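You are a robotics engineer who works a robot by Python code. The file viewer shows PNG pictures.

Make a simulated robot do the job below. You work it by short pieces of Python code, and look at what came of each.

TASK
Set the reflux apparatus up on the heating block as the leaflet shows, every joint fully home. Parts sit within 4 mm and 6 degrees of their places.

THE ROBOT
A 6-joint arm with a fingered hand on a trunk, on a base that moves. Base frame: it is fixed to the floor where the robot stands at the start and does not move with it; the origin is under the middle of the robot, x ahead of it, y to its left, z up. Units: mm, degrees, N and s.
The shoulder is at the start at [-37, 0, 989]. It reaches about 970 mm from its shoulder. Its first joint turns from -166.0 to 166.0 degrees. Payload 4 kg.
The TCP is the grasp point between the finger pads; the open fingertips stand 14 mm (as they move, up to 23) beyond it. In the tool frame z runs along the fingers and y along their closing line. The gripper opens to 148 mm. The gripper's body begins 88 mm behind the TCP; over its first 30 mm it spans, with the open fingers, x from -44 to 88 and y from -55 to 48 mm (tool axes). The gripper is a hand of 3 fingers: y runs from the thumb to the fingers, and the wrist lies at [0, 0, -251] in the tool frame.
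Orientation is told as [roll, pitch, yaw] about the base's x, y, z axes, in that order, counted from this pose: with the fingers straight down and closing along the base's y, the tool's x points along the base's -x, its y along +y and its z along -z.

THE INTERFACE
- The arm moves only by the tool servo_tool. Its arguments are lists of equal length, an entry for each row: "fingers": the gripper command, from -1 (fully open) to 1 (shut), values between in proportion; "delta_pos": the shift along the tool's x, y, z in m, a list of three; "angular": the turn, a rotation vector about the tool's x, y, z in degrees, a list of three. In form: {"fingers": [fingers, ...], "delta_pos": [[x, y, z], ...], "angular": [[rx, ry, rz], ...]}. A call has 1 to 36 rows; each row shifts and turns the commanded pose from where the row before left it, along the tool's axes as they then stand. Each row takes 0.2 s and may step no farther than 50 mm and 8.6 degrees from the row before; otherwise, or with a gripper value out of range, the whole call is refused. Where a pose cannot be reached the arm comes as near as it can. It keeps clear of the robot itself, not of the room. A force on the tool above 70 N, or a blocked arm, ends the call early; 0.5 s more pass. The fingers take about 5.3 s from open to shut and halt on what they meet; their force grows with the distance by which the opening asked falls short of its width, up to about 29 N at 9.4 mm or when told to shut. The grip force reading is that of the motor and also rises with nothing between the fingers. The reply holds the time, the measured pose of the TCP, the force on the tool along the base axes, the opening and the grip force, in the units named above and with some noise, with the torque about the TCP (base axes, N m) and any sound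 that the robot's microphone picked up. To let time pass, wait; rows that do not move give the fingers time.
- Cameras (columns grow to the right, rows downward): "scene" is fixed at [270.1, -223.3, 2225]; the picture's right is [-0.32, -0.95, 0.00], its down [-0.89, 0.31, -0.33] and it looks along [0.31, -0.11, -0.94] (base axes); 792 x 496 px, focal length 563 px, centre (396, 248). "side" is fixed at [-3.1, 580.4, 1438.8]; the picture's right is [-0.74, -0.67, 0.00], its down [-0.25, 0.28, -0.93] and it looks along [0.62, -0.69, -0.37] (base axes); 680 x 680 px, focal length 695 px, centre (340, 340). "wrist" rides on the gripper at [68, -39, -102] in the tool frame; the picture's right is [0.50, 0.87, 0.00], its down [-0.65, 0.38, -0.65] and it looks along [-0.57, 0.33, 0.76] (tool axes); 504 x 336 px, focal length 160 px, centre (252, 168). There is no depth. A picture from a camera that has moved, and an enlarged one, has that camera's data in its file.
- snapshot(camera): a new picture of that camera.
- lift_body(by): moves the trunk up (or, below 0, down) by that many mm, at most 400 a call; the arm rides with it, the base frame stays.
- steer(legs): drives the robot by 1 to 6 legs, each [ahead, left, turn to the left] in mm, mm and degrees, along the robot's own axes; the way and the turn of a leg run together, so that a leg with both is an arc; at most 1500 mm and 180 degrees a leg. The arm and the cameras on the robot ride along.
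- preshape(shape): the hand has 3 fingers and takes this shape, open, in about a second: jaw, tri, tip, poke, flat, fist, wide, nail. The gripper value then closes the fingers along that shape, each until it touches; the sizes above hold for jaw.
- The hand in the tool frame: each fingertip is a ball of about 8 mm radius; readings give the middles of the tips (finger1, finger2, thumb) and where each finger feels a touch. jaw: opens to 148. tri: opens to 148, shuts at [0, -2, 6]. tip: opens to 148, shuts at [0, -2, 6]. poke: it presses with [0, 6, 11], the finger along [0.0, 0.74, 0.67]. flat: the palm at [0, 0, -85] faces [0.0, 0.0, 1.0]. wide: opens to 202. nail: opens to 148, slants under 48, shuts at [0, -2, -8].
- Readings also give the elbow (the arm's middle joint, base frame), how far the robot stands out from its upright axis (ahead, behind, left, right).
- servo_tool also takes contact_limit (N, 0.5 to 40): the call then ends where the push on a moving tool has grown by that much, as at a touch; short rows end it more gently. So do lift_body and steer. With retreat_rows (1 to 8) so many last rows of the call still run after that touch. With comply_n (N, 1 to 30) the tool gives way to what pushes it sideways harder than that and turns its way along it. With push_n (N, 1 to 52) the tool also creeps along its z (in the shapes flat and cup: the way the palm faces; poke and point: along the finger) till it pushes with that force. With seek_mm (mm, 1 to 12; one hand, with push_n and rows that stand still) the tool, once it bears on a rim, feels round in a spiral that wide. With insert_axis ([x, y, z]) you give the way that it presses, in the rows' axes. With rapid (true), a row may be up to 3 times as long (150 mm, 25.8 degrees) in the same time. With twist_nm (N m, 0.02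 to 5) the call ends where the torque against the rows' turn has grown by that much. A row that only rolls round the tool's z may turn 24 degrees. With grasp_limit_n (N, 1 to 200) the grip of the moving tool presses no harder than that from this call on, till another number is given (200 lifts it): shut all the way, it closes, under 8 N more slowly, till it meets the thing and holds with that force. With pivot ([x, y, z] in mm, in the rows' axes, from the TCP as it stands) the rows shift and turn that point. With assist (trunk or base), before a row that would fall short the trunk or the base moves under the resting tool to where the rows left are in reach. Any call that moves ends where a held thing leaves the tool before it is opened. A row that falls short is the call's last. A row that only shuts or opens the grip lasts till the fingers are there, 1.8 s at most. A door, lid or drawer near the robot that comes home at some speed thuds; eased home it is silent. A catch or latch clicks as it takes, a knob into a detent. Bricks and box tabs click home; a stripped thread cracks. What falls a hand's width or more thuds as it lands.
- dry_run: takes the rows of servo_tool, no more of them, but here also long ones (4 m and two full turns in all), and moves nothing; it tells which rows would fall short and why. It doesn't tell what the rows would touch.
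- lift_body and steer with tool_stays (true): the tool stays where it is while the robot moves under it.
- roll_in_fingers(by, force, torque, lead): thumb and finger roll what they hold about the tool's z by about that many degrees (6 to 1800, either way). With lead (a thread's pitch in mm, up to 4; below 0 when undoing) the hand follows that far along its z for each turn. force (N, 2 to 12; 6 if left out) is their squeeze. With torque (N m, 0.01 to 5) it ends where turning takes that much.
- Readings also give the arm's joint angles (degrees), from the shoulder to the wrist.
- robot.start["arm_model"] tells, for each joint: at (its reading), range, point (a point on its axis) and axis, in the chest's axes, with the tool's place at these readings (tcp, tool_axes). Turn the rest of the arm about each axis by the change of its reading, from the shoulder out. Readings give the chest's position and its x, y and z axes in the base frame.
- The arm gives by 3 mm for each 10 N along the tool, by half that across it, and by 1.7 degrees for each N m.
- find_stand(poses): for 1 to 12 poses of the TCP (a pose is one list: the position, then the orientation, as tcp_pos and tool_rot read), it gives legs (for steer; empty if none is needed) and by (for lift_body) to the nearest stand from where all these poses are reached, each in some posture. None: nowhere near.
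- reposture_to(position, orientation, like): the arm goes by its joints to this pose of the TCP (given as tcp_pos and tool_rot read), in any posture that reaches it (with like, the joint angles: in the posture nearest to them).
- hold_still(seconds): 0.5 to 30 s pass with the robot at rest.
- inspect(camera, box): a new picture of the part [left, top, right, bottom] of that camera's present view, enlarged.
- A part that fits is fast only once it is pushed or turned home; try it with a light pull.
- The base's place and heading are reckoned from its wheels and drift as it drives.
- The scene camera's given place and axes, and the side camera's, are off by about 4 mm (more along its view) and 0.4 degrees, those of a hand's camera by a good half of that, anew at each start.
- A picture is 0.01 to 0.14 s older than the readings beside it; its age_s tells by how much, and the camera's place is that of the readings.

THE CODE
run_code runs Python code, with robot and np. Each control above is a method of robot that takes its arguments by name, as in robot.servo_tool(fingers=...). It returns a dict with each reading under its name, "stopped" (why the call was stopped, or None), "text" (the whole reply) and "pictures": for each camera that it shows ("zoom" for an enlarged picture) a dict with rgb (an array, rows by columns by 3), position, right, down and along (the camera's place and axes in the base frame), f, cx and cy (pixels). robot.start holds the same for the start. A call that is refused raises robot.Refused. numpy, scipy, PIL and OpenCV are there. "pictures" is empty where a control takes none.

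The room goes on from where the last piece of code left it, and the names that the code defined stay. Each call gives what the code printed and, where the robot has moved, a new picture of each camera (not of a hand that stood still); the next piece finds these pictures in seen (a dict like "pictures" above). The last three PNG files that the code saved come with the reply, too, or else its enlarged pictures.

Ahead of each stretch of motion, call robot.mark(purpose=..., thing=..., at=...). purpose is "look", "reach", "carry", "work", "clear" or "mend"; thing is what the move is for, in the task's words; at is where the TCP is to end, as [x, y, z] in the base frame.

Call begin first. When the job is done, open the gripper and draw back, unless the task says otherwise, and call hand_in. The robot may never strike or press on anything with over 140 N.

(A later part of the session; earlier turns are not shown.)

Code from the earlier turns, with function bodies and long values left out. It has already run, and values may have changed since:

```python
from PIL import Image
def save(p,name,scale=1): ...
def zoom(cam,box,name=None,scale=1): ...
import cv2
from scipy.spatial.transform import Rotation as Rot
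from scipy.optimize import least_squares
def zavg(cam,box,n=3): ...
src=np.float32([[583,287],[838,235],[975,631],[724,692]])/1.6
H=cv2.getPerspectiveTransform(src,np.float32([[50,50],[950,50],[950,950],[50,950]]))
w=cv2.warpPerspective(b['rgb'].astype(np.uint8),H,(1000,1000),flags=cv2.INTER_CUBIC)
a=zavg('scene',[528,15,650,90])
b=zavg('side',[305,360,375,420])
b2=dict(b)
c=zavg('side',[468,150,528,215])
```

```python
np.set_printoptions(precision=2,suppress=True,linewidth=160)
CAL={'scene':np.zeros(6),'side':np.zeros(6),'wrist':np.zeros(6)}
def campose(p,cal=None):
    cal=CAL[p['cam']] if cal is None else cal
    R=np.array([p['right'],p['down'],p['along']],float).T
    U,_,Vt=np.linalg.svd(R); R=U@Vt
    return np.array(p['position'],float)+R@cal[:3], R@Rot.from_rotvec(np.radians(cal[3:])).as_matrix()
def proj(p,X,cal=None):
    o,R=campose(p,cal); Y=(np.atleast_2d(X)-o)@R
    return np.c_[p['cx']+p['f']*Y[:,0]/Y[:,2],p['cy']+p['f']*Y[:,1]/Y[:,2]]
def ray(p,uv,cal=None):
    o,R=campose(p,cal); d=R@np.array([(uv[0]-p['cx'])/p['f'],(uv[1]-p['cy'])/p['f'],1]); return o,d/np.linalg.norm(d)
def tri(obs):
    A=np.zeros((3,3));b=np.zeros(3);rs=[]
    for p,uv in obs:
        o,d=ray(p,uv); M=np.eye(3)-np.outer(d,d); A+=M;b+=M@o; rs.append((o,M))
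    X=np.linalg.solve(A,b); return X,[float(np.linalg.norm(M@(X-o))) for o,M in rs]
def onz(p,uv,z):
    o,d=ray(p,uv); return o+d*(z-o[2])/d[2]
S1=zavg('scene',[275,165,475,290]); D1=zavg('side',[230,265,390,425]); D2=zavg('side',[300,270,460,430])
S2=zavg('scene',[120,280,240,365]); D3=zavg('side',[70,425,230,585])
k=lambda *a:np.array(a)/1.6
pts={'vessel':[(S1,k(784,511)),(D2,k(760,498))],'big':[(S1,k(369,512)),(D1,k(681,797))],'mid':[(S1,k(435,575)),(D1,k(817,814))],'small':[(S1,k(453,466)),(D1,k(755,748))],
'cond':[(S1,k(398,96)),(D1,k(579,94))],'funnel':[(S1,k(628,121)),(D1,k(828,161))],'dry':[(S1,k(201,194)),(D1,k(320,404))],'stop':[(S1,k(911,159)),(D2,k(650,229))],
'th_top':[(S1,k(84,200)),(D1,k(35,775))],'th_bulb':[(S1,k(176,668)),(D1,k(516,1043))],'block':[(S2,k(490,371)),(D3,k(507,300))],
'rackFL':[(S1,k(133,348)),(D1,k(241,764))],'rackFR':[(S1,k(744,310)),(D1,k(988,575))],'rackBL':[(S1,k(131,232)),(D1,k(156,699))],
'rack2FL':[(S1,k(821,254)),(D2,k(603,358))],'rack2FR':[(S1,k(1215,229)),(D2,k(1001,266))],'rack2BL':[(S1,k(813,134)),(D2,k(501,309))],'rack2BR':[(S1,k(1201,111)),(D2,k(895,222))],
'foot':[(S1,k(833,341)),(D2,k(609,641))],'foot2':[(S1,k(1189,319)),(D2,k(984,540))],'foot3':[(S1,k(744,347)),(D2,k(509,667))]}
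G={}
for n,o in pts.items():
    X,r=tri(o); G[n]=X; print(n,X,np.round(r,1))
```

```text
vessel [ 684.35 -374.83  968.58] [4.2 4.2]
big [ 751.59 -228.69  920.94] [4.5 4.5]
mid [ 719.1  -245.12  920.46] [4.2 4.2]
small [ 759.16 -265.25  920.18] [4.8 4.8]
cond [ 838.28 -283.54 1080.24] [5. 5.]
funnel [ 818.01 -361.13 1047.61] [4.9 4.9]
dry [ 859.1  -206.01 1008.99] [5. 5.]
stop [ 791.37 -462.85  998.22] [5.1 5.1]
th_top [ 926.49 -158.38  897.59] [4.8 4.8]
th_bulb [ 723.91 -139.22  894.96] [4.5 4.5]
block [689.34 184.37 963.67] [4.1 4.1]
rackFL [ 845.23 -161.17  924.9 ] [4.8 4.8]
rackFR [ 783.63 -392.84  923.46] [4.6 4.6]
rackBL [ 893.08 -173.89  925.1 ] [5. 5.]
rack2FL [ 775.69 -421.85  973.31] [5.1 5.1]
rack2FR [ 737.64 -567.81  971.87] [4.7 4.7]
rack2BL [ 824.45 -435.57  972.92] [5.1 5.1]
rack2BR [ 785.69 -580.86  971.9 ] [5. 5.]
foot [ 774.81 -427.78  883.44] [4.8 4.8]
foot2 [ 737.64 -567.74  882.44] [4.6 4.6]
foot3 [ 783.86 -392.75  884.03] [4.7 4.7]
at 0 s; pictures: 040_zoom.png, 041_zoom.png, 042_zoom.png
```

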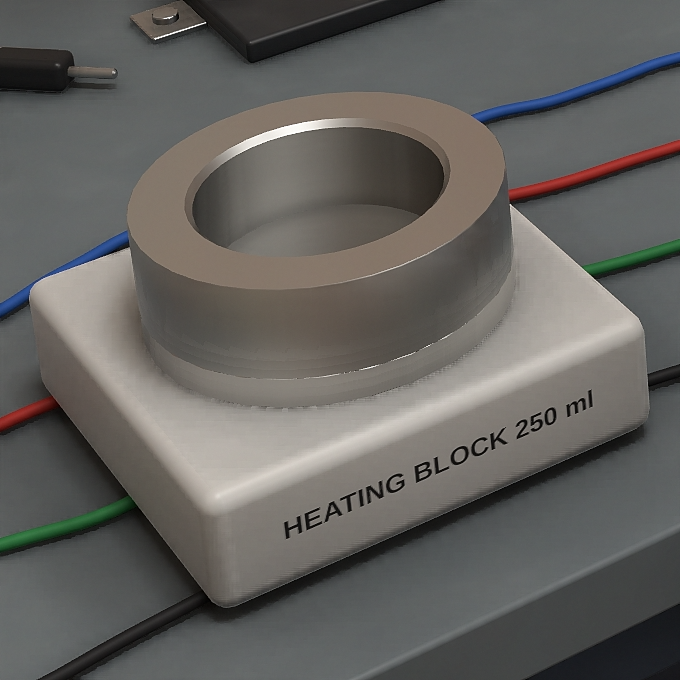

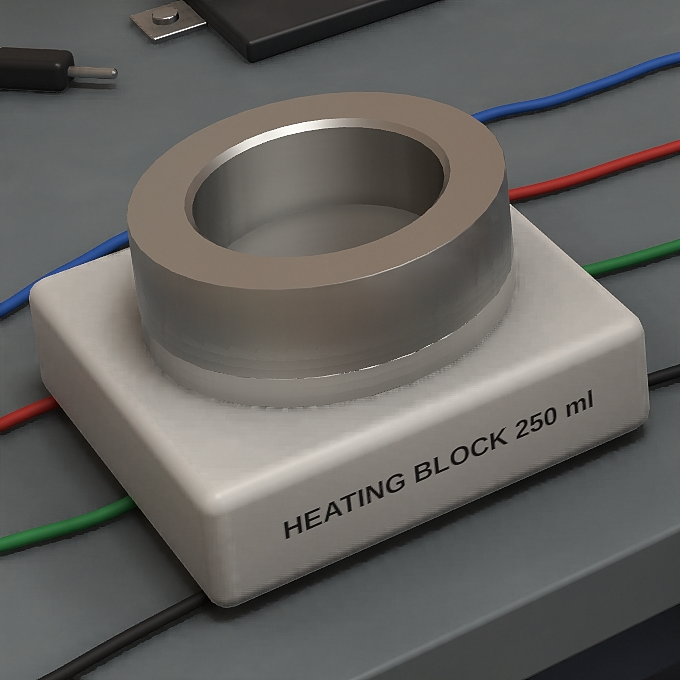

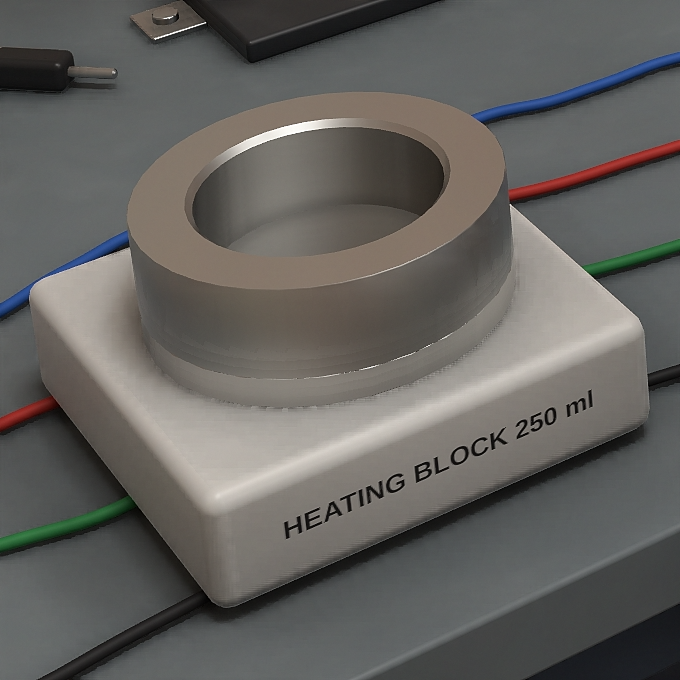

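```python
H0s=zavg('scene',[320,396,452,479]); save(H0s,'a.png',1.6)
H0d=zavg('side',[520,180,680,340]); save(H0d,'b.png',1.6)
W0=zavg('wrist',[0,0,504,336]); save(W0,'c.png',2.4)
print(W0['rgb'].shape,W0['f'])
r=robot.inspect(camera='side',box=[0,0,680,680]); print(r['text'], r.keys())
```

```text
(336, 504, 3) 160.3
1.00 times; it has an f, cx and cy of its own dict_keys(['stopped', 'text', '1.00 times; it has an f, cx and cy of its own', 'pictures'])
at 0 s; pictures: a.png, b.png, c.png
```

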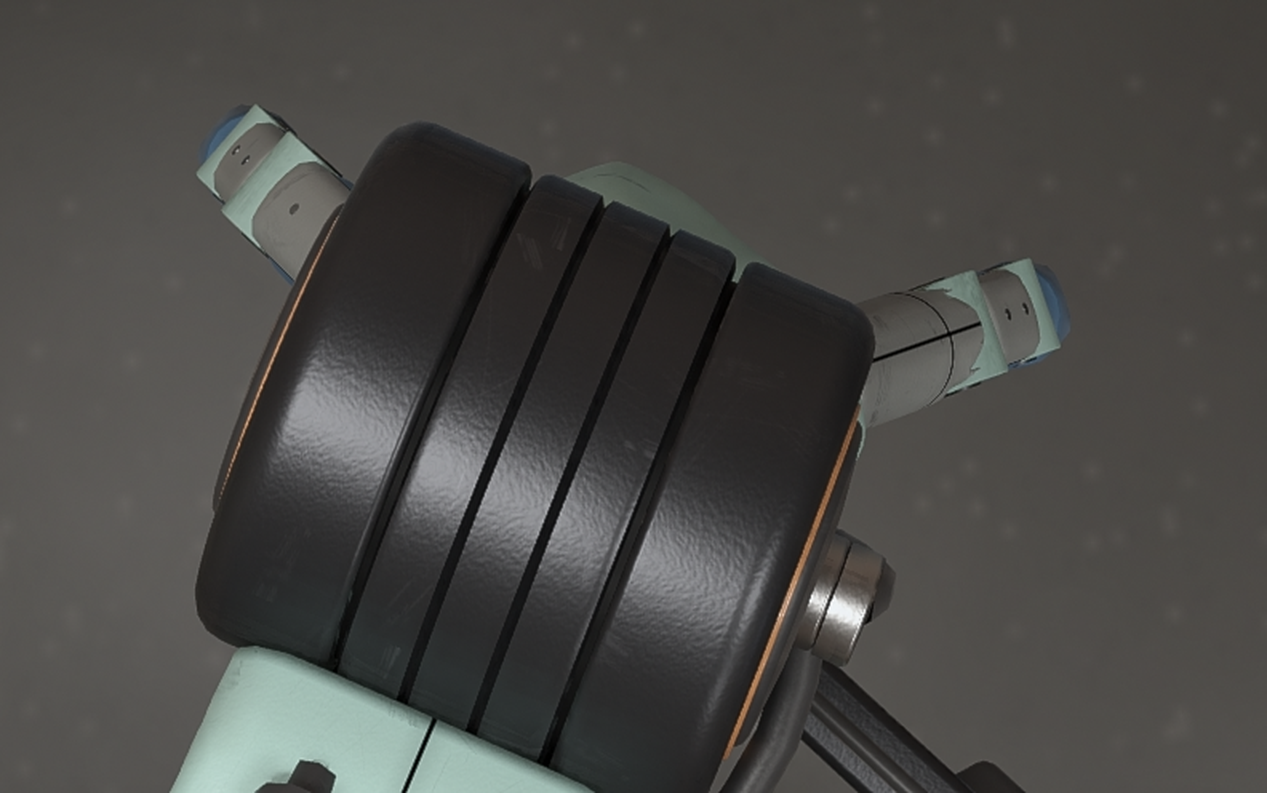

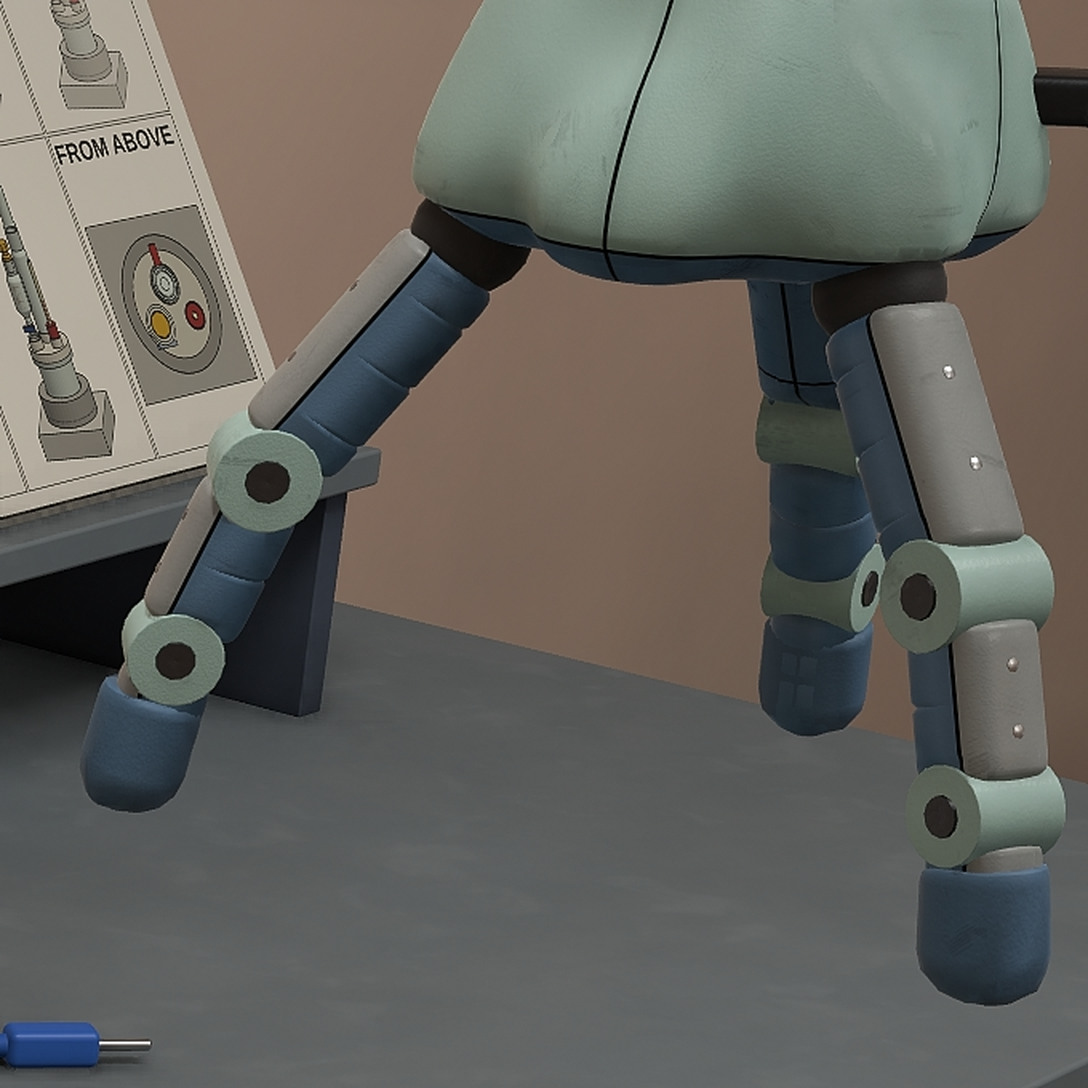

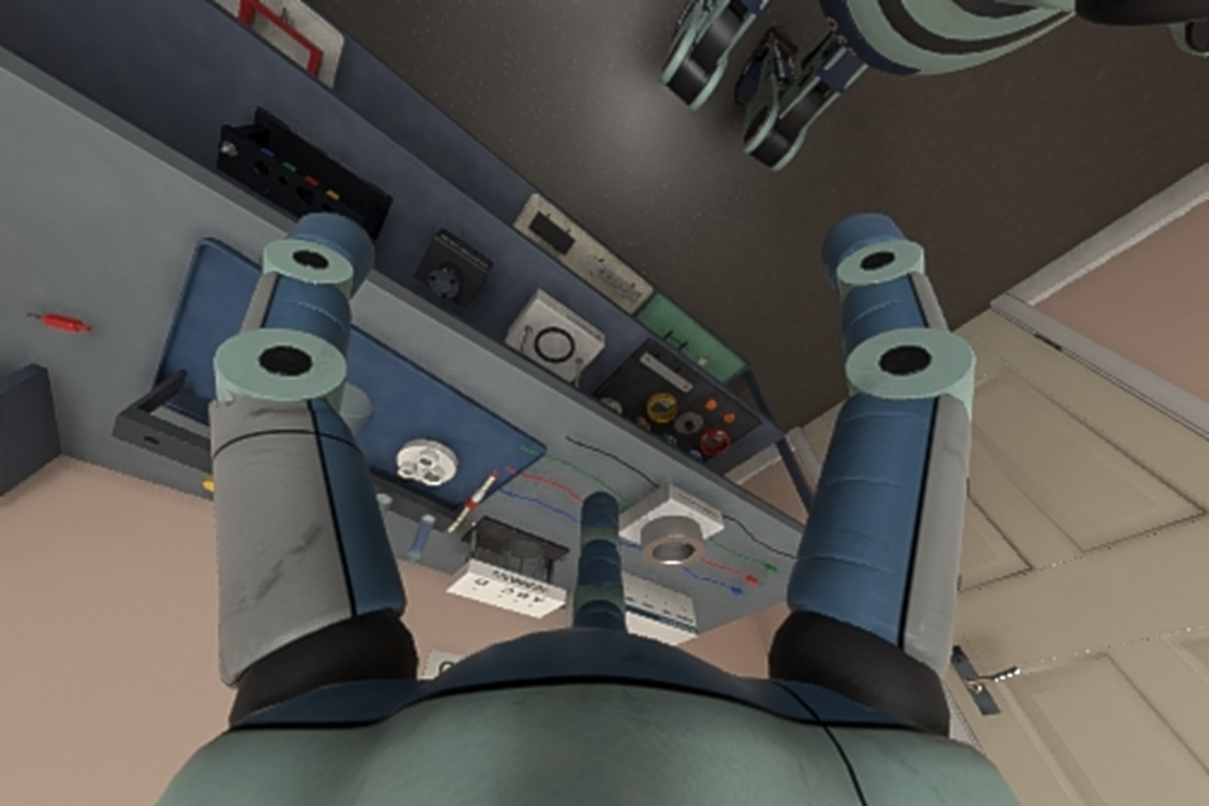

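```python
S0=dict(robot.start['pictures']['scene']);S0['cam']='scene'
D0=dict(robot.start['pictures']['side']);D0['cam']='side'
for uv in [(0,408),(400,336),(786,264),(0,175),(480,98)]: print(onz(S0,uv,880))
for uv in [(0,648),(680,340)]: print(onz(D0,uv,880))
for uv in [(690,105),(778,168)]: print('wheel',onz(W0,np.array(uv)/2.4,100))
poses=[[684,-375,965,0,0,0],[689,184,1070,0,0,0],[745,-243,905,0,0,0],[835,-150,900,0,0,0],[818,-361,1080,0,0,0],[791,-463,1030,0,0,0],[838,-283,1110,0,0,0],[859,-206,1030,0,0,0],[705,184,1300,0,0,0]]
print(robot.find_stand(poses=poses))
for p in poses: print(p,robot.find_stand(poses=[p])['text'])
```

```text
[639.18 613.33 880.  ]
[ 499.07 -311.6   880.  ]
[  357.93 -1284.89   880.  ]
[1246.16  551.31  880.  ]
[1056.82 -739.3   880.  ]
[623.08 406.26 880.  ]
[ 384.89 -959.88  880.  ]
wheel [160.39 -32.02 100.  ]
wheel [148.6  257.35 100.  ]
{'stopped': None, 'text': 'legs: None\nby: None', 'legs': None, 'by': None, 'pictures': {}}
[684, -375, 965, 0, 0, 0] legs: [[225.0, -225.0, 0.0]]
by: 0.0
[689, 184, 1070, 0, 0, 0] legs: [[225.0, 0.0, 0.0]]
by: 100.0
[745, -243, 905, 0, 0, 0] legs: [[225.0, -75.0, 0.0]]
by: 100.0
[835, -150, 900, 0, 0, 0] legs: [[225.0, -150.0, 0.0]]
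by: 100.0
[818, -361, 1080, 0, 0, 0] legs: [[225.0, -300.0, 0.0]]
by: 100.0
[791, -463, 1030, 0, 0, 0] legs: [[225.0, -300.0, 0.0]]
by: 100.0
[838, -283, 1110, 0, 0, 0] legs: [[225.0, -225.0, 0.0], [0.0, 0.0, 60.0]]
by: 100.0
[859, -206, 1030, 0, 0, 0] legs: [[225.0, -150.0, 0.0], [0.0, 0.0, 60.0]]
by: 100.0
[705, 184, 1300, 0, 0, 0] legs: [[300.0, 150.0, 0.0]]
by: 100.0
at 0 s; pictures: scene, wrist, side
```

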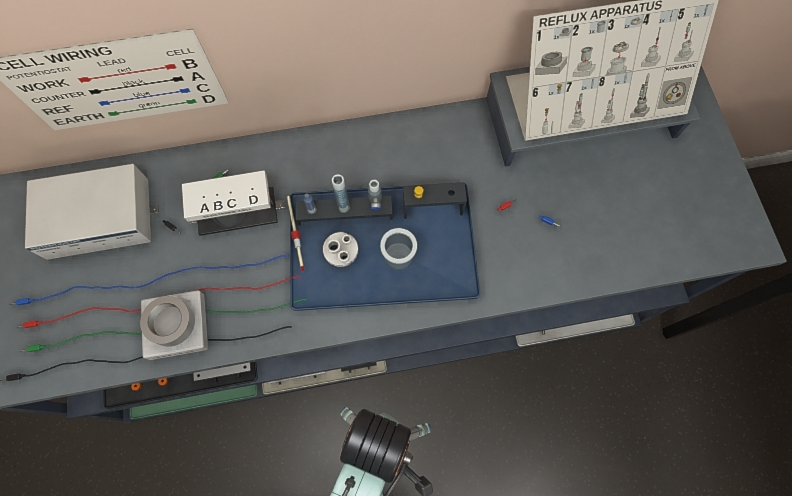

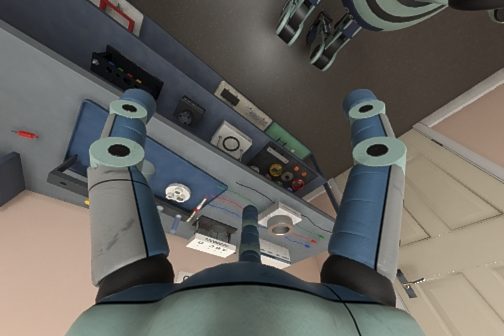

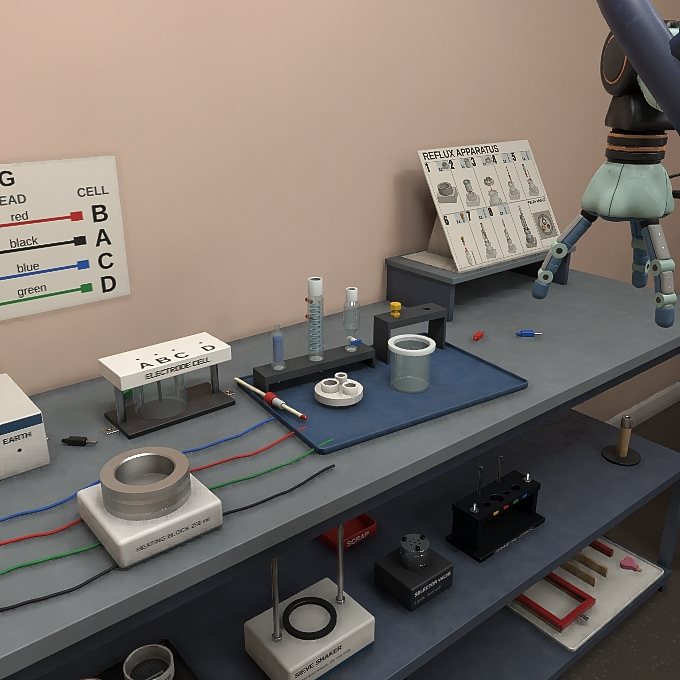

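```python
AM=robot.start['arm_model']
AP=np.array(AM['point']);AX=np.array(AM['axis']);AQ=np.array(AM['at']);AR=np.array(AM['range'])
JI=[0,1,3,4,5,6]
def fk(q,pts=False):
    R=np.eye(3);t=np.zeros(3);P=[]
    for i in JI:
        P.append(R@AP[i]+t)
        Ri=Rot.from_rotvec(AX[i]/np.linalg.norm(AX[i])*np.radians(q[i]-AQ[i])).as_matrix()
        t=t+R@(AP[i]-Ri@AP[i]); R=R@Ri
    if pts: return np.array(P)
    return R@np.array(AM['tcp'])+t, R@np.array(AM['tool_axes']).T
R0=np.diag([-1.,1,-1])
def rpy2R(r): return Rot.from_euler('xyz',r,degrees=True).as_matrix()@R0
def R2rpy(R): return Rot.from_matrix(R@R0.T).as_euler('xyz',degrees=True)
def ik(p,R,cp,cR,q0):
    pl=cR.T@(np.array(p)-cp);Rl=cR.T@R
    def f(x):
        q=np.zeros(7);q[JI]=x;a,B=fk(q); return np.r_[a-pl,200*Rot.from_matrix(B@Rl.T).as_rotvec()]
    x0=np.clip(np.array(q0,float)[JI],AR[JI,0]+.01,AR[JI,1]-.01)
    s=least_squares(f,x0,bounds=(AR[JI,0],AR[JI,1]),max_nfev=60)
    q=np.zeros(7);q[JI]=s.x;return q,np.linalg.norm(s.fun)
st=robot.start
cp=np.array(st['chest position']);cR=np.array(st['chest axes']).T
a,B=fk(st['joint angles']);print(cp+cR@a,R2rpy(cR@B))
for e in [2,30,60,82,100,120,130,140,147]:
    q=AQ.copy();q[3]=e;P=fk(q,True);print(e,np.linalg.norm(P[4]-P[1]))
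a=zavg('wrist',[260,0,504,130]); a['rgb']=255*(a['rgb']/255)**0.7; save(a,'a.png',2.4)
print(a['f'],a['cx'],a['cy'])
```

```text
[ 278.65 -205.14 1197.96] [-0.14  0.1  -0.05]
2 721.2910172851724
30 715.2282196871256
60 661.7211749755966
82 593.5579716976074
100 521.4823886927139
120 426.5188131283727
130 374.03881634084553
140 318.776323045559
147 278.681812576139
331.1 -16.5 347.0
at 0 s; pictures: a.png
```

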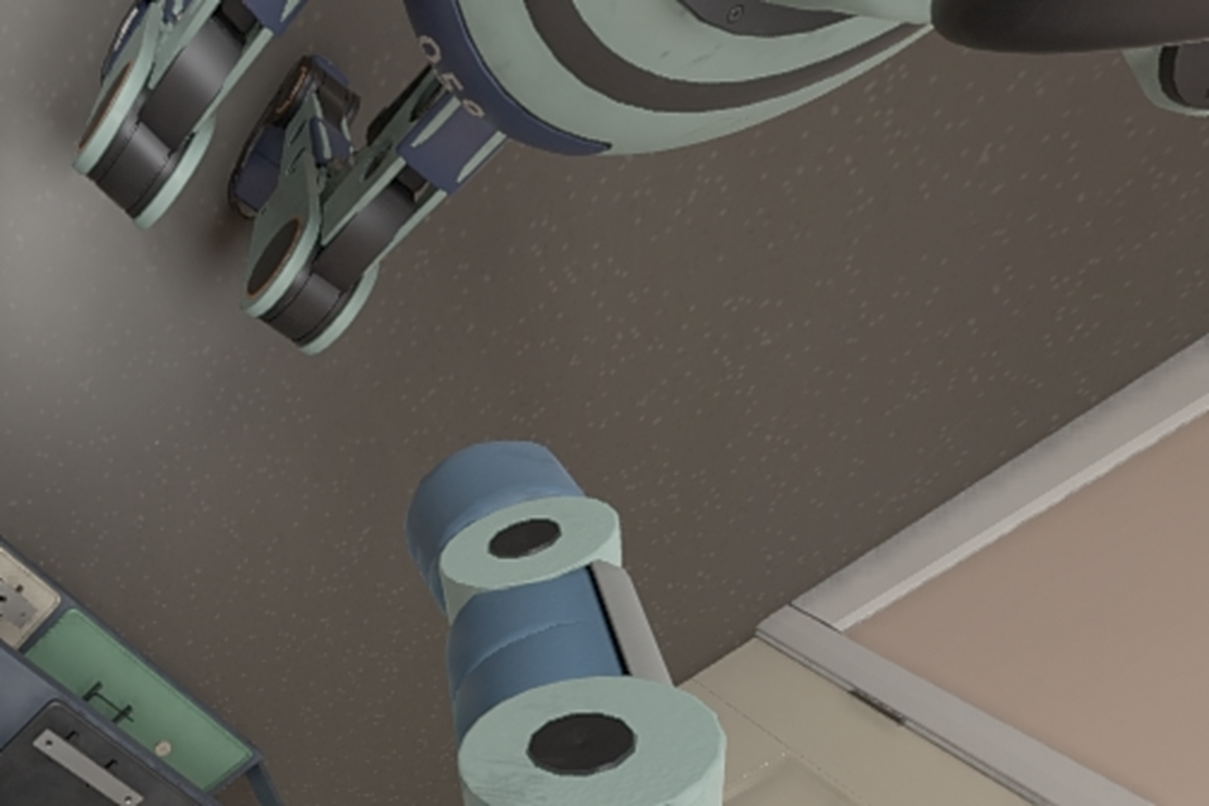

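```python
ST0=dict(robot.start)
robot.mark(purpose='reach',thing='reaction vessel',at=[684,-375,965])
r=robot.lift_body(by=170); print(r['text']); cur=r
```

```text
time_s: 2.6
tcp_pos: [277.3, -203.4, 1366.0]
tool_rot: [0.0, 0.1, 0.0]
ft_force: [-0.2, -0.4, 0.7]
wrist_torque: [-0.04, -0.03, -0.02]
grip_width: 147.8
finger_force: 0.0
shape: jaw
fingertips: [[70.6, 40.9, 5.7], [-70.6, 40.9, 5.9], [0.0, -82.5, 6.2]]
joint angles: [39.2, -7.2, 0.0, 86.2, 3.0, 97.3, -128.7]
elbow: [18.1, 6.3, 1537.0]
trunk travel left (down, up): [-308.0, 9.0]
robot x, y, heading: [0.7, -1.9, 0.1]
stands out: [359.0, 260.0, 349.0, 295.0]
chest position: [-43.4, 0.7, 1162.4]
chest axes: [[0.9964, 0.0, -0.0847], [0.0, 1.0, 0.0], [0.0847, 0.0, 0.9964]]
at 3 s; pictures: scene, wrist, side
```

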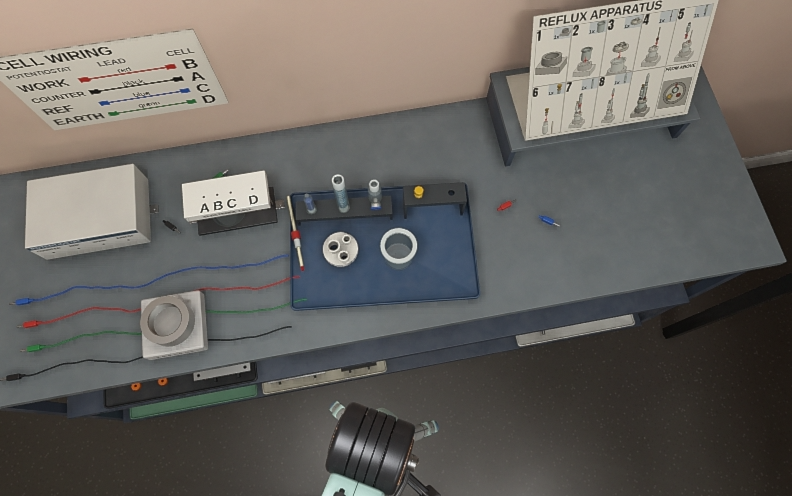

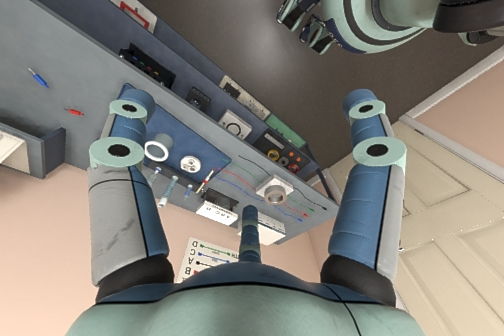

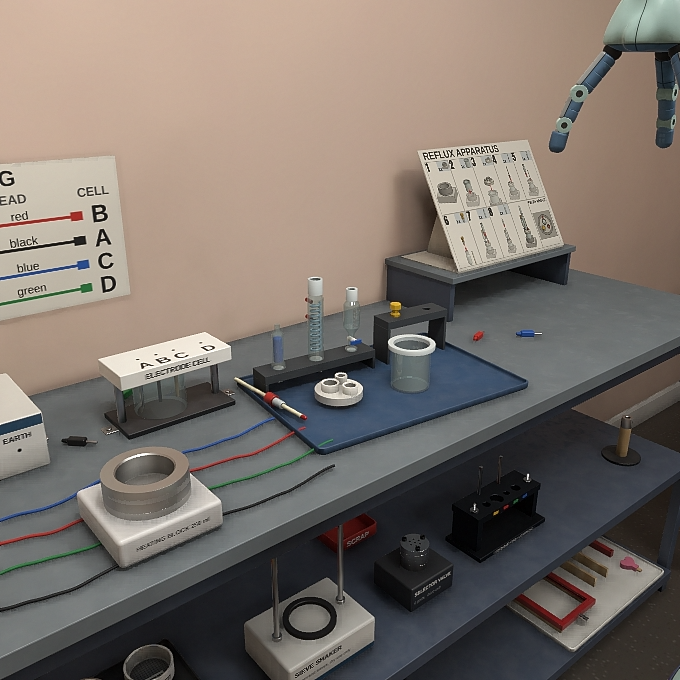

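```python
a=zavg('wrist',[260,0,504,130]); a['rgb']=255*(a['rgb']/255)**0.7
from PIL import ImageDraw
def overlay(p,curves,name,scale=1.6,dots=(),col=(255,0,0)):
    im=Image.fromarray(p['rgb'].astype(np.uint8)); im=im.resize((int(im.width*scale),int(im.height*scale)),Image.LANCZOS); d=ImageDraw.Draw(im)
    for c in curves:
        uv=proj(p,np.array(c))*scale; d.line([tuple(x) for x in uv],fill=col,width=1)
    for X in dots:
        u,v=proj(p,np.array(X))[0]*scale; d.line([(u-4,v),(u+4,v)],fill=(0,255,0)); d.line([(u,v-4),(u,v+4)],fill=(0,255,0))
    im.save(name)
overlay(a,[[[x,-200,z],[x,200,z]] for x in (100,150,200) for z in (450,)],'a.png',2.4,dots=[[x,y,900] for x in (100,150,200) for y in range(-150,151,50)])
cp=np.array(cur['chest position']);cR=np.array(cur['chest axes']).T
def stand(x,y,h):
    Rz=Rot.from_euler('z',h,degrees=True).as_matrix(); return np.array([x,y,0])+Rz@cp,Rz@cR
for s in [(240,-120,-8),(270,-120,-8),(290,-120,-8)]:
    c,C=stand(*s);print(s)
    for p in poses:
        q,e=ik(p[:3],rpy2R([0,0,60]),c,C,[0,30,0,60,0,80,-100]);print('  ',p[:3],q.round(0),round(e,1))
```

```text
(240, -120, -8)
   [684, -375, 965] [  19.   32.    0.   99.   -4.   44. -172.] 17.4
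   [689, 184, 1070] [ -42.   29.    0.   87.   -4.   61. -114.] 0.0
   [745, -243, 905] [   6.   39.    0.   97.    1.   39. -164.] 0.0
   [835, -150, 900] [  -5.   49.    0.   78.   -1.   49. -153.] 0.0
   [818, -361, 1080] [  15.   42.    0.   60.    1.   74. -172.] 3.0
   [791, -463, 1030] [  21.   48.    0.   57.   -3.   70. -172.] 28.6
   [838, -283, 1110] [   7.   39.    0.   59.    1.   77. -165.] 0.0
   [859, -206, 1030] [  -0.   44.    0.   64.   -0.   67. -158.] 0.0
   [705, 184, 1300] [ -43.   28.    0.   49.   -3.   99. -116.] 0.0
(270, -120, -8)
   [684, -375, 965] [  20.   29.    0.  105.   -5.   41. -172.] 19.9
   [689, 184, 1070] [ -44.   25.    0.   93.   -4.   58. -112.] 0.0
   [745, -243, 905] [   6.   36.    0.  104.    1.   35. -165.] 0.0
   [835, -150, 900] [  -5.   45.    0.   86.   -1.   44. -153.] 0.0
   [818, -361, 1080] [  15.   36.    0.   69.    0.   69. -172.] 6.1
   [791, -463, 1030] [  22.   43.    0.   67.   -4.   65. -172.] 31.3
   [838, -283, 1110] [   8.   34.    0.   69.    1.   72. -166.] 0.0
   [859, -206, 1030] [   0.   38.    0.   74.    0.   63. -158.] 0.0
   [705, 184, 1300] [ -44.   23.    0.   58.   -3.   96. -114.] 0.0
(290, -120, -8)
   [684, -375, 965] [  21.   27.    0.  109.   -6.   39. -172.] 21.5
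   [689, 184, 1070] [ -45.   23.    0.   97.   -4.   57. -110.] 0.0
   [745, -243, 905] [   7.   34.    0.  108.    1.   33. -166.] 0.0
   [835, -150, 900] [  -5.   43.    0.   91.   -1.   41. -153.] 0.0
   [818, -361, 1080] [  16.   33.    0.   75.   -0.   67. -172.] 8.2
   [791, -463, 1030] [  23.   40.    0.   73.   -5.   62. -172.] 33.2
   [838, -283, 1110] [   9.   31.    0.   75.    1.   70. -167.] 0.0
   [859, -206, 1030] [   1.   35.    0.   80.    0.   60. -159.] 0.0
   [705, 184, 1300] [ -46.   20.    0.   63.   -3.   94. -112.] 0.0
at 3 s; pictures: a.png
```

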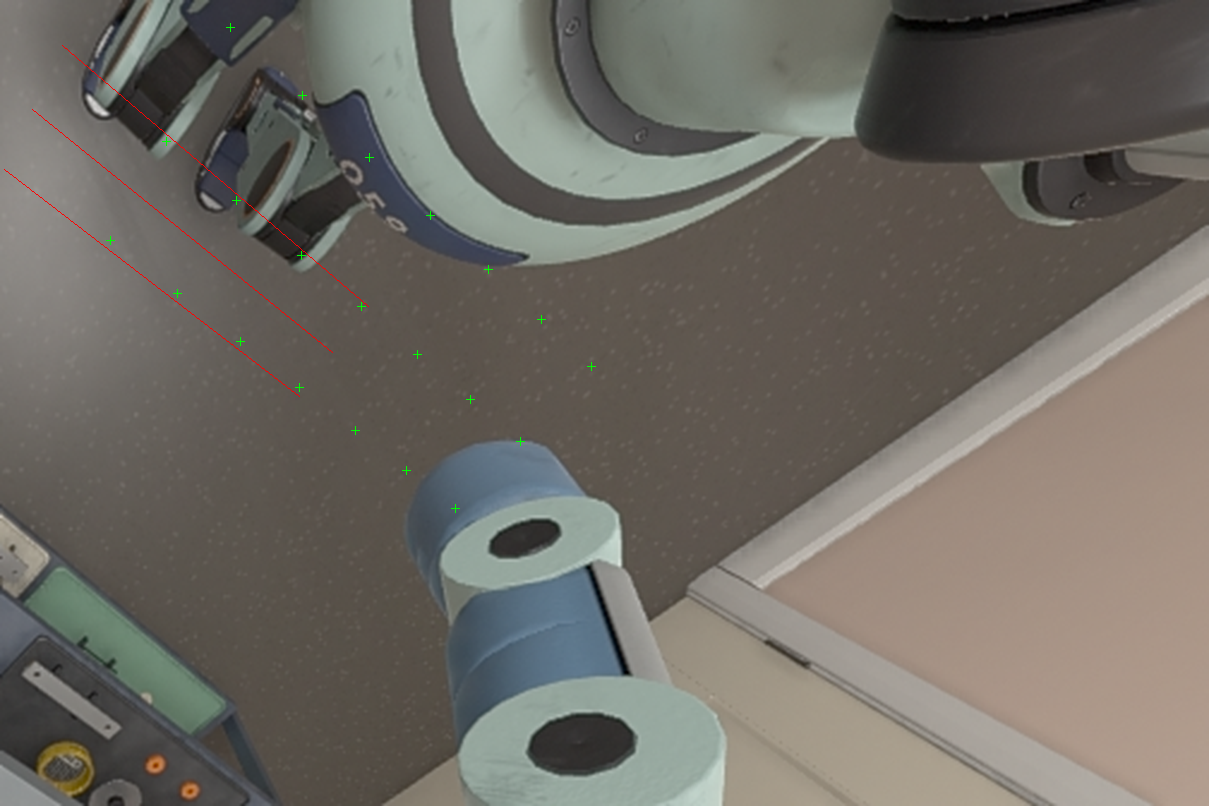

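```python
from scipy.spatial.transform import Slerp
def Rh(phi,up=1):
    z=np.array([np.cos(np.radians(phi)),np.sin(np.radians(phi)),0]);x=np.array([0,0,up*1.]);return np.c_[x,np.cross(z,x),z]
def simpath(way,c,C,q0,n=8,show=True):
    q=np.array(q0,float);out=[]
    for (p0,Ra),(p1,Rb) in zip(way[:-1],way[1:]):
        sl=Slerp([0,1],Rot.from_matrix([Ra,Rb]))
        for t in np.linspace(0,1,n+1)[1:]:
            q,e=ik(np.array(p0)*(1-t)+np.array(p1)*t,sl(t).as_matrix(),c,C,q);out.append(np.r_[q,e])
        if show: print('   ',np.round(p1),q.round(0),round(e,1),'elbow',(c+C@fk(q,True)[2]).round(0))
    return np.array(out)
for s in [(255,-130,-8)]:
  c,C=stand(*s)
  for phi in (30,50,70):
    print(s,phi)
    way=[([850,-150,950],rpy2R([0,0,-185])),([850,-150,897],rpy2R([0,0,-185])),([820,-100,1080],rpy2R([0,0,-185])),([675,162,1190],Rh(phi)),([675,162,1090],Rh(phi))]
    o=simpath(way,c,C,[0,30,0,60,0,80,90]); print(o[16:24].round(0))
```

```text
(255, -130, -8) 30
    [ 850 -150  897] [-6. 49.  0. 78. -1. 48. 93.] 0.0 elbow [ 567. -141. 1349.]
    [ 820 -100 1080] [-11.  31.   0.  79.  -1.  65.  98.] 0.0 elbow [ 491. -119. 1442.]
    [ 675  162 1190] [-46.  12.   0. 147.   8. -73.  84.] 5.4 elbow [ 363.  -60. 1510.]
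    [ 675  162 1090] [-44.  33.   0. 147.   6. -94.  87.] 0.0 elbow [ 456.   10. 1437.]
[[-14.  21.   0.  95.   1.  48.  97.   0.]
 [-17.  13.   0. 107.   3.  32.  95.   0.]
 [-21.   6.   0. 119.   5.  16.  92.   0.]
 [-25.   2.   0. 128. -61.  -0. 158.   0.]
 [-30.   0.   0. 136.   5. -18.  91.   0.]
 [-36.   1.   0. 143.   7. -36.  89.   0.]
 [-41.   5.   0. 147.   8. -55.  87.   0.]
 [-46.  12.   0. 147.   8. -73.  84.   5.]]
(255, -130, -8) 50
    [ 850 -150  897] [-6. 49.  0. 78. -1. 48. 93.] 0.0 elbow [ 567. -141. 1349.]
    [ 820 -100 1080] [-11.  31.   0.  79.  -1.  65.  98.] 0.0 elbow [ 491. -119. 1442.]
    [ 675  162 1190] [-28.  13.   0. 145. 149.  73. -83.] 0.0 elbow [ 384.  -91. 1507.]
    [ 675  162 1090] [-27.  33.   0. 144. 149.  90. -92.] 0.0 elbow [ 487.  -54. 1436.]
[[-13.  21.   0.  94.   4.  49.  92.   0.]
 [-14.  13.   0. 107.  13.  34.  81.   0.]
 [-16.   7.   0. 118.  34.  21.  58.   0.]
 [-18.   3.   0. 127.  84.  16.   5.   0.]
 [-20.   2.   0. 135. 126.  25. -41.   0.]
 [-22.   3.   0. 141. 141.  40. -62.   0.]
 [-25.   7.   0. 144. 147.  57. -73.   0.]
 [-28.  13.   0. 145. 149.  73. -83.   0.]]
(255, -130, -8) 70
    [ 850 -150  897] [-6. 49.  0. 78. -1. 48. 93.] 0.0 elbow [ 567. -141. 1349.]
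    [ 820 -100 1080] [-11.  31.   0.  79.  -1.  65.  98.] 0.0 elbow [ 491. -119. 1442.]
    [ 675  162 1190] [-17.  18.   0. 134. 116.  78. -70.] 0.0 elbow [ 419. -108. 1491.]
    [ 675  162 1090] [-17.  34.   0. 133. 118.  85. -84.] 0.0 elbow [ 505.  -94. 1427.]
[[-12.  22.   0.  93.   7.  50.  87.   0.]
 [-12.  14.   0. 105.  21.  38.  69.   0.]
 [-12.   9.   0. 115.  45.  30.  40.   0.]
 [-12.   6.   0. 123.  76.  31.   4.   0.]
 [-12.   6.   0. 129.  98.  40. -25.   0.]
 [-13.   8.   0. 133. 110.  52. -44.   0.]
 [-14.  12.   0. 135. 115.  65. -58.   0.]
 [-17.  18.   0. 134. 116.  78. -70.   0.]]
at 3 s; pictures: none, as the robot has not moved
```

```python
H1d=zavg('side',[520,10,680,170]); ST1=dict(cur)
r=robot.steer(legs=[[255,-128,0]]); print(r['text']); cur=r
```

```text
time_s: 5.0
tcp_pos: [528.2, -329.9, 1366.8]
tool_rot: [-0.1, 0.1, 0.0]
ft_force: [-0.9, -0.1, -1.0]
wrist_torque: [0.03, 0.0, -0.01]
grip_width: 147.8
finger_force: 0.0
shape: jaw
fingertips: [[70.6, 40.9, 5.7], [-70.6, 40.9, 5.9], [0.0, -82.5, 6.2]]
joint angles: [39.3, -7.2, 0.0, 86.0, 3.0, 97.4, -128.8]
elbow: [264.8, -119.1, 1538.3]
trunk travel left (down, up): [-307.0, 9.0]
robot x, y, heading: [246.7, -128.7, 0.2]
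stands out: [362.0, 260.0, 349.0, 296.0]
chest position: [209.2, -125.7, 1163.1]
chest axes: [[0.9963, 0.0002, -0.0862], [-0.0002, 1.0, 0.0001], [0.0862, -0.0001, 0.9963]]
at 5 s; pictures: scene, wrist, side, 072_zoom.png, 073_zoom.png, 074_zoom.png
```

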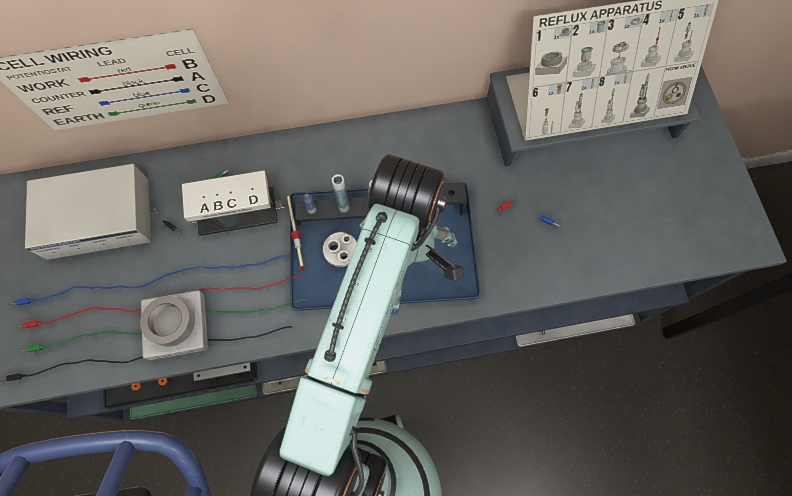

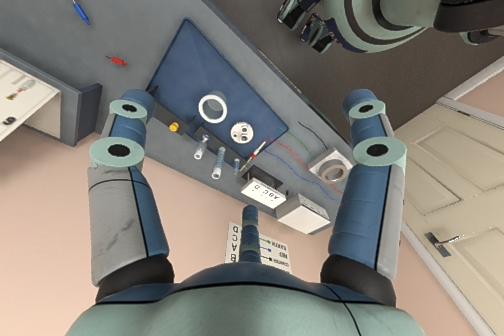

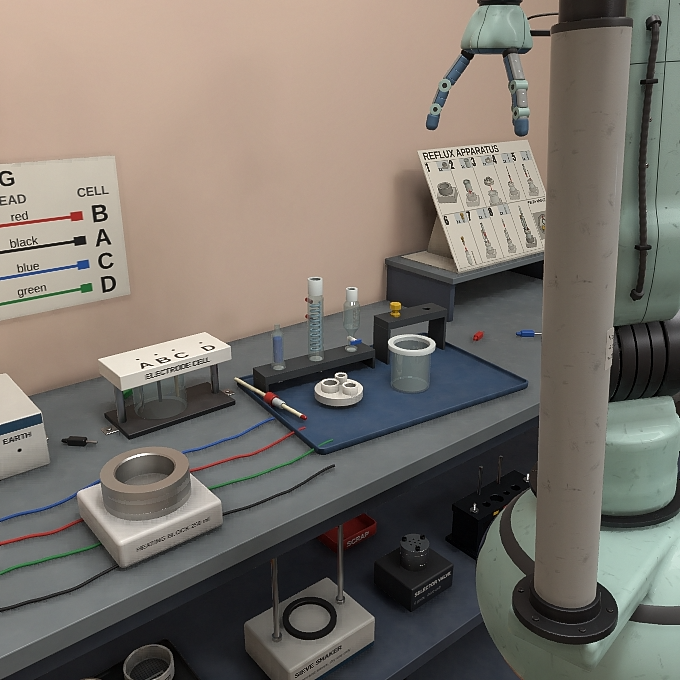

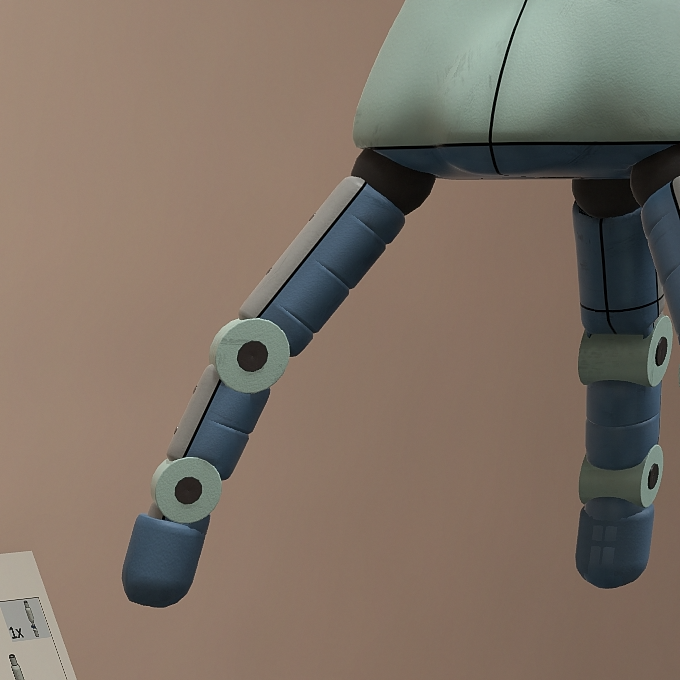

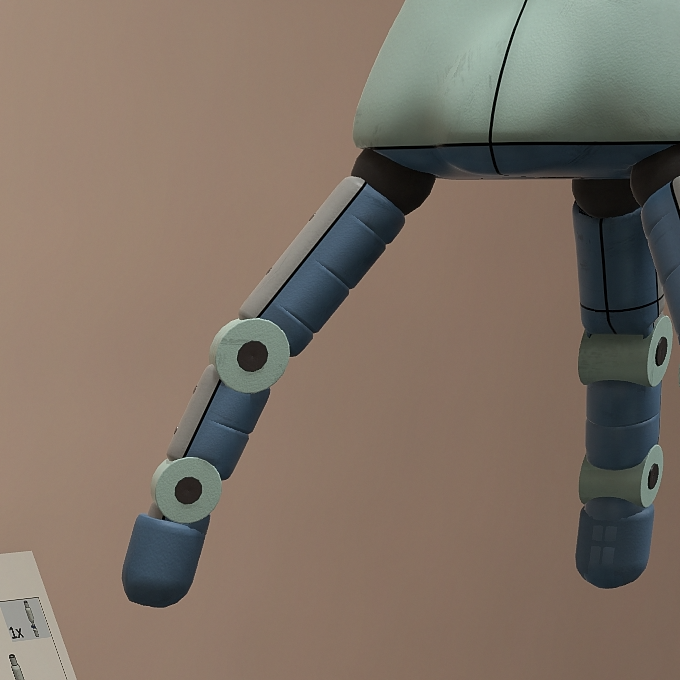

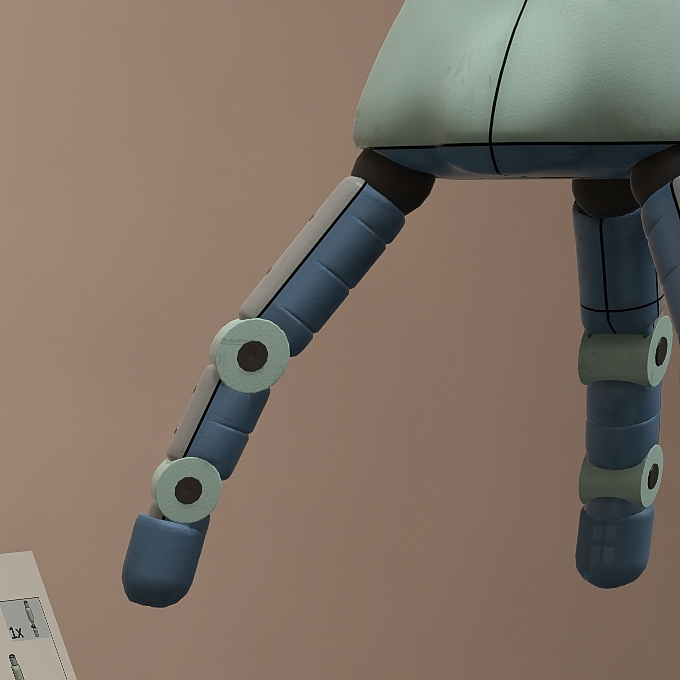

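```python
def zavg(cam,box,n=2):
    ps=[zoom(cam,[int(round(b)) for b in box]) for _ in range(n)]
    p=dict(ps[0]); p['rgb']=np.mean([q['rgb'].astype(float) for q in ps],0); p['cam']=cam
    for key in ['position','right','down','along']: p[key]=np.mean([q[key] for q in ps],0)
    return p
for i in range(4):
    q=zoom('wrist',[160,85,280,185]); print(q['position'],q['along']*100)
r=robot.snapshot(camera='wrist'); print(r['text'])
ST2=dict(cur)
W2a=zavg('wrist',[150,85,292,185]); save(W2a,'a.png',2.4)
W2b=zavg('wrist',[285,140,369,196]); save(W2b,'b.png',2)
H2d=zavg('side',[420,35,540,155])
def tips(s): return np.array(s['tcp_pos'])+np.array(s['fingertips'])@rpy2R(s['tool_rot']).T
overlay(H2d,[],'c.png',1.6,dots=tips(cur))
```

```text
[ 460.5 -370.9 1470. ] [ 56.47  32.66 -75.79]
[ 460.5 -370.9 1470. ] [ 56.47  32.66 -75.79]
[ 460.5 -370.9 1470. ] [ 56.47  32.66 -75.79]
[ 460.5 -370.9 1470. ] [ 56.47  32.66 -75.79]
taken
at 5 s; pictures: a.png, b.png, c.png
```

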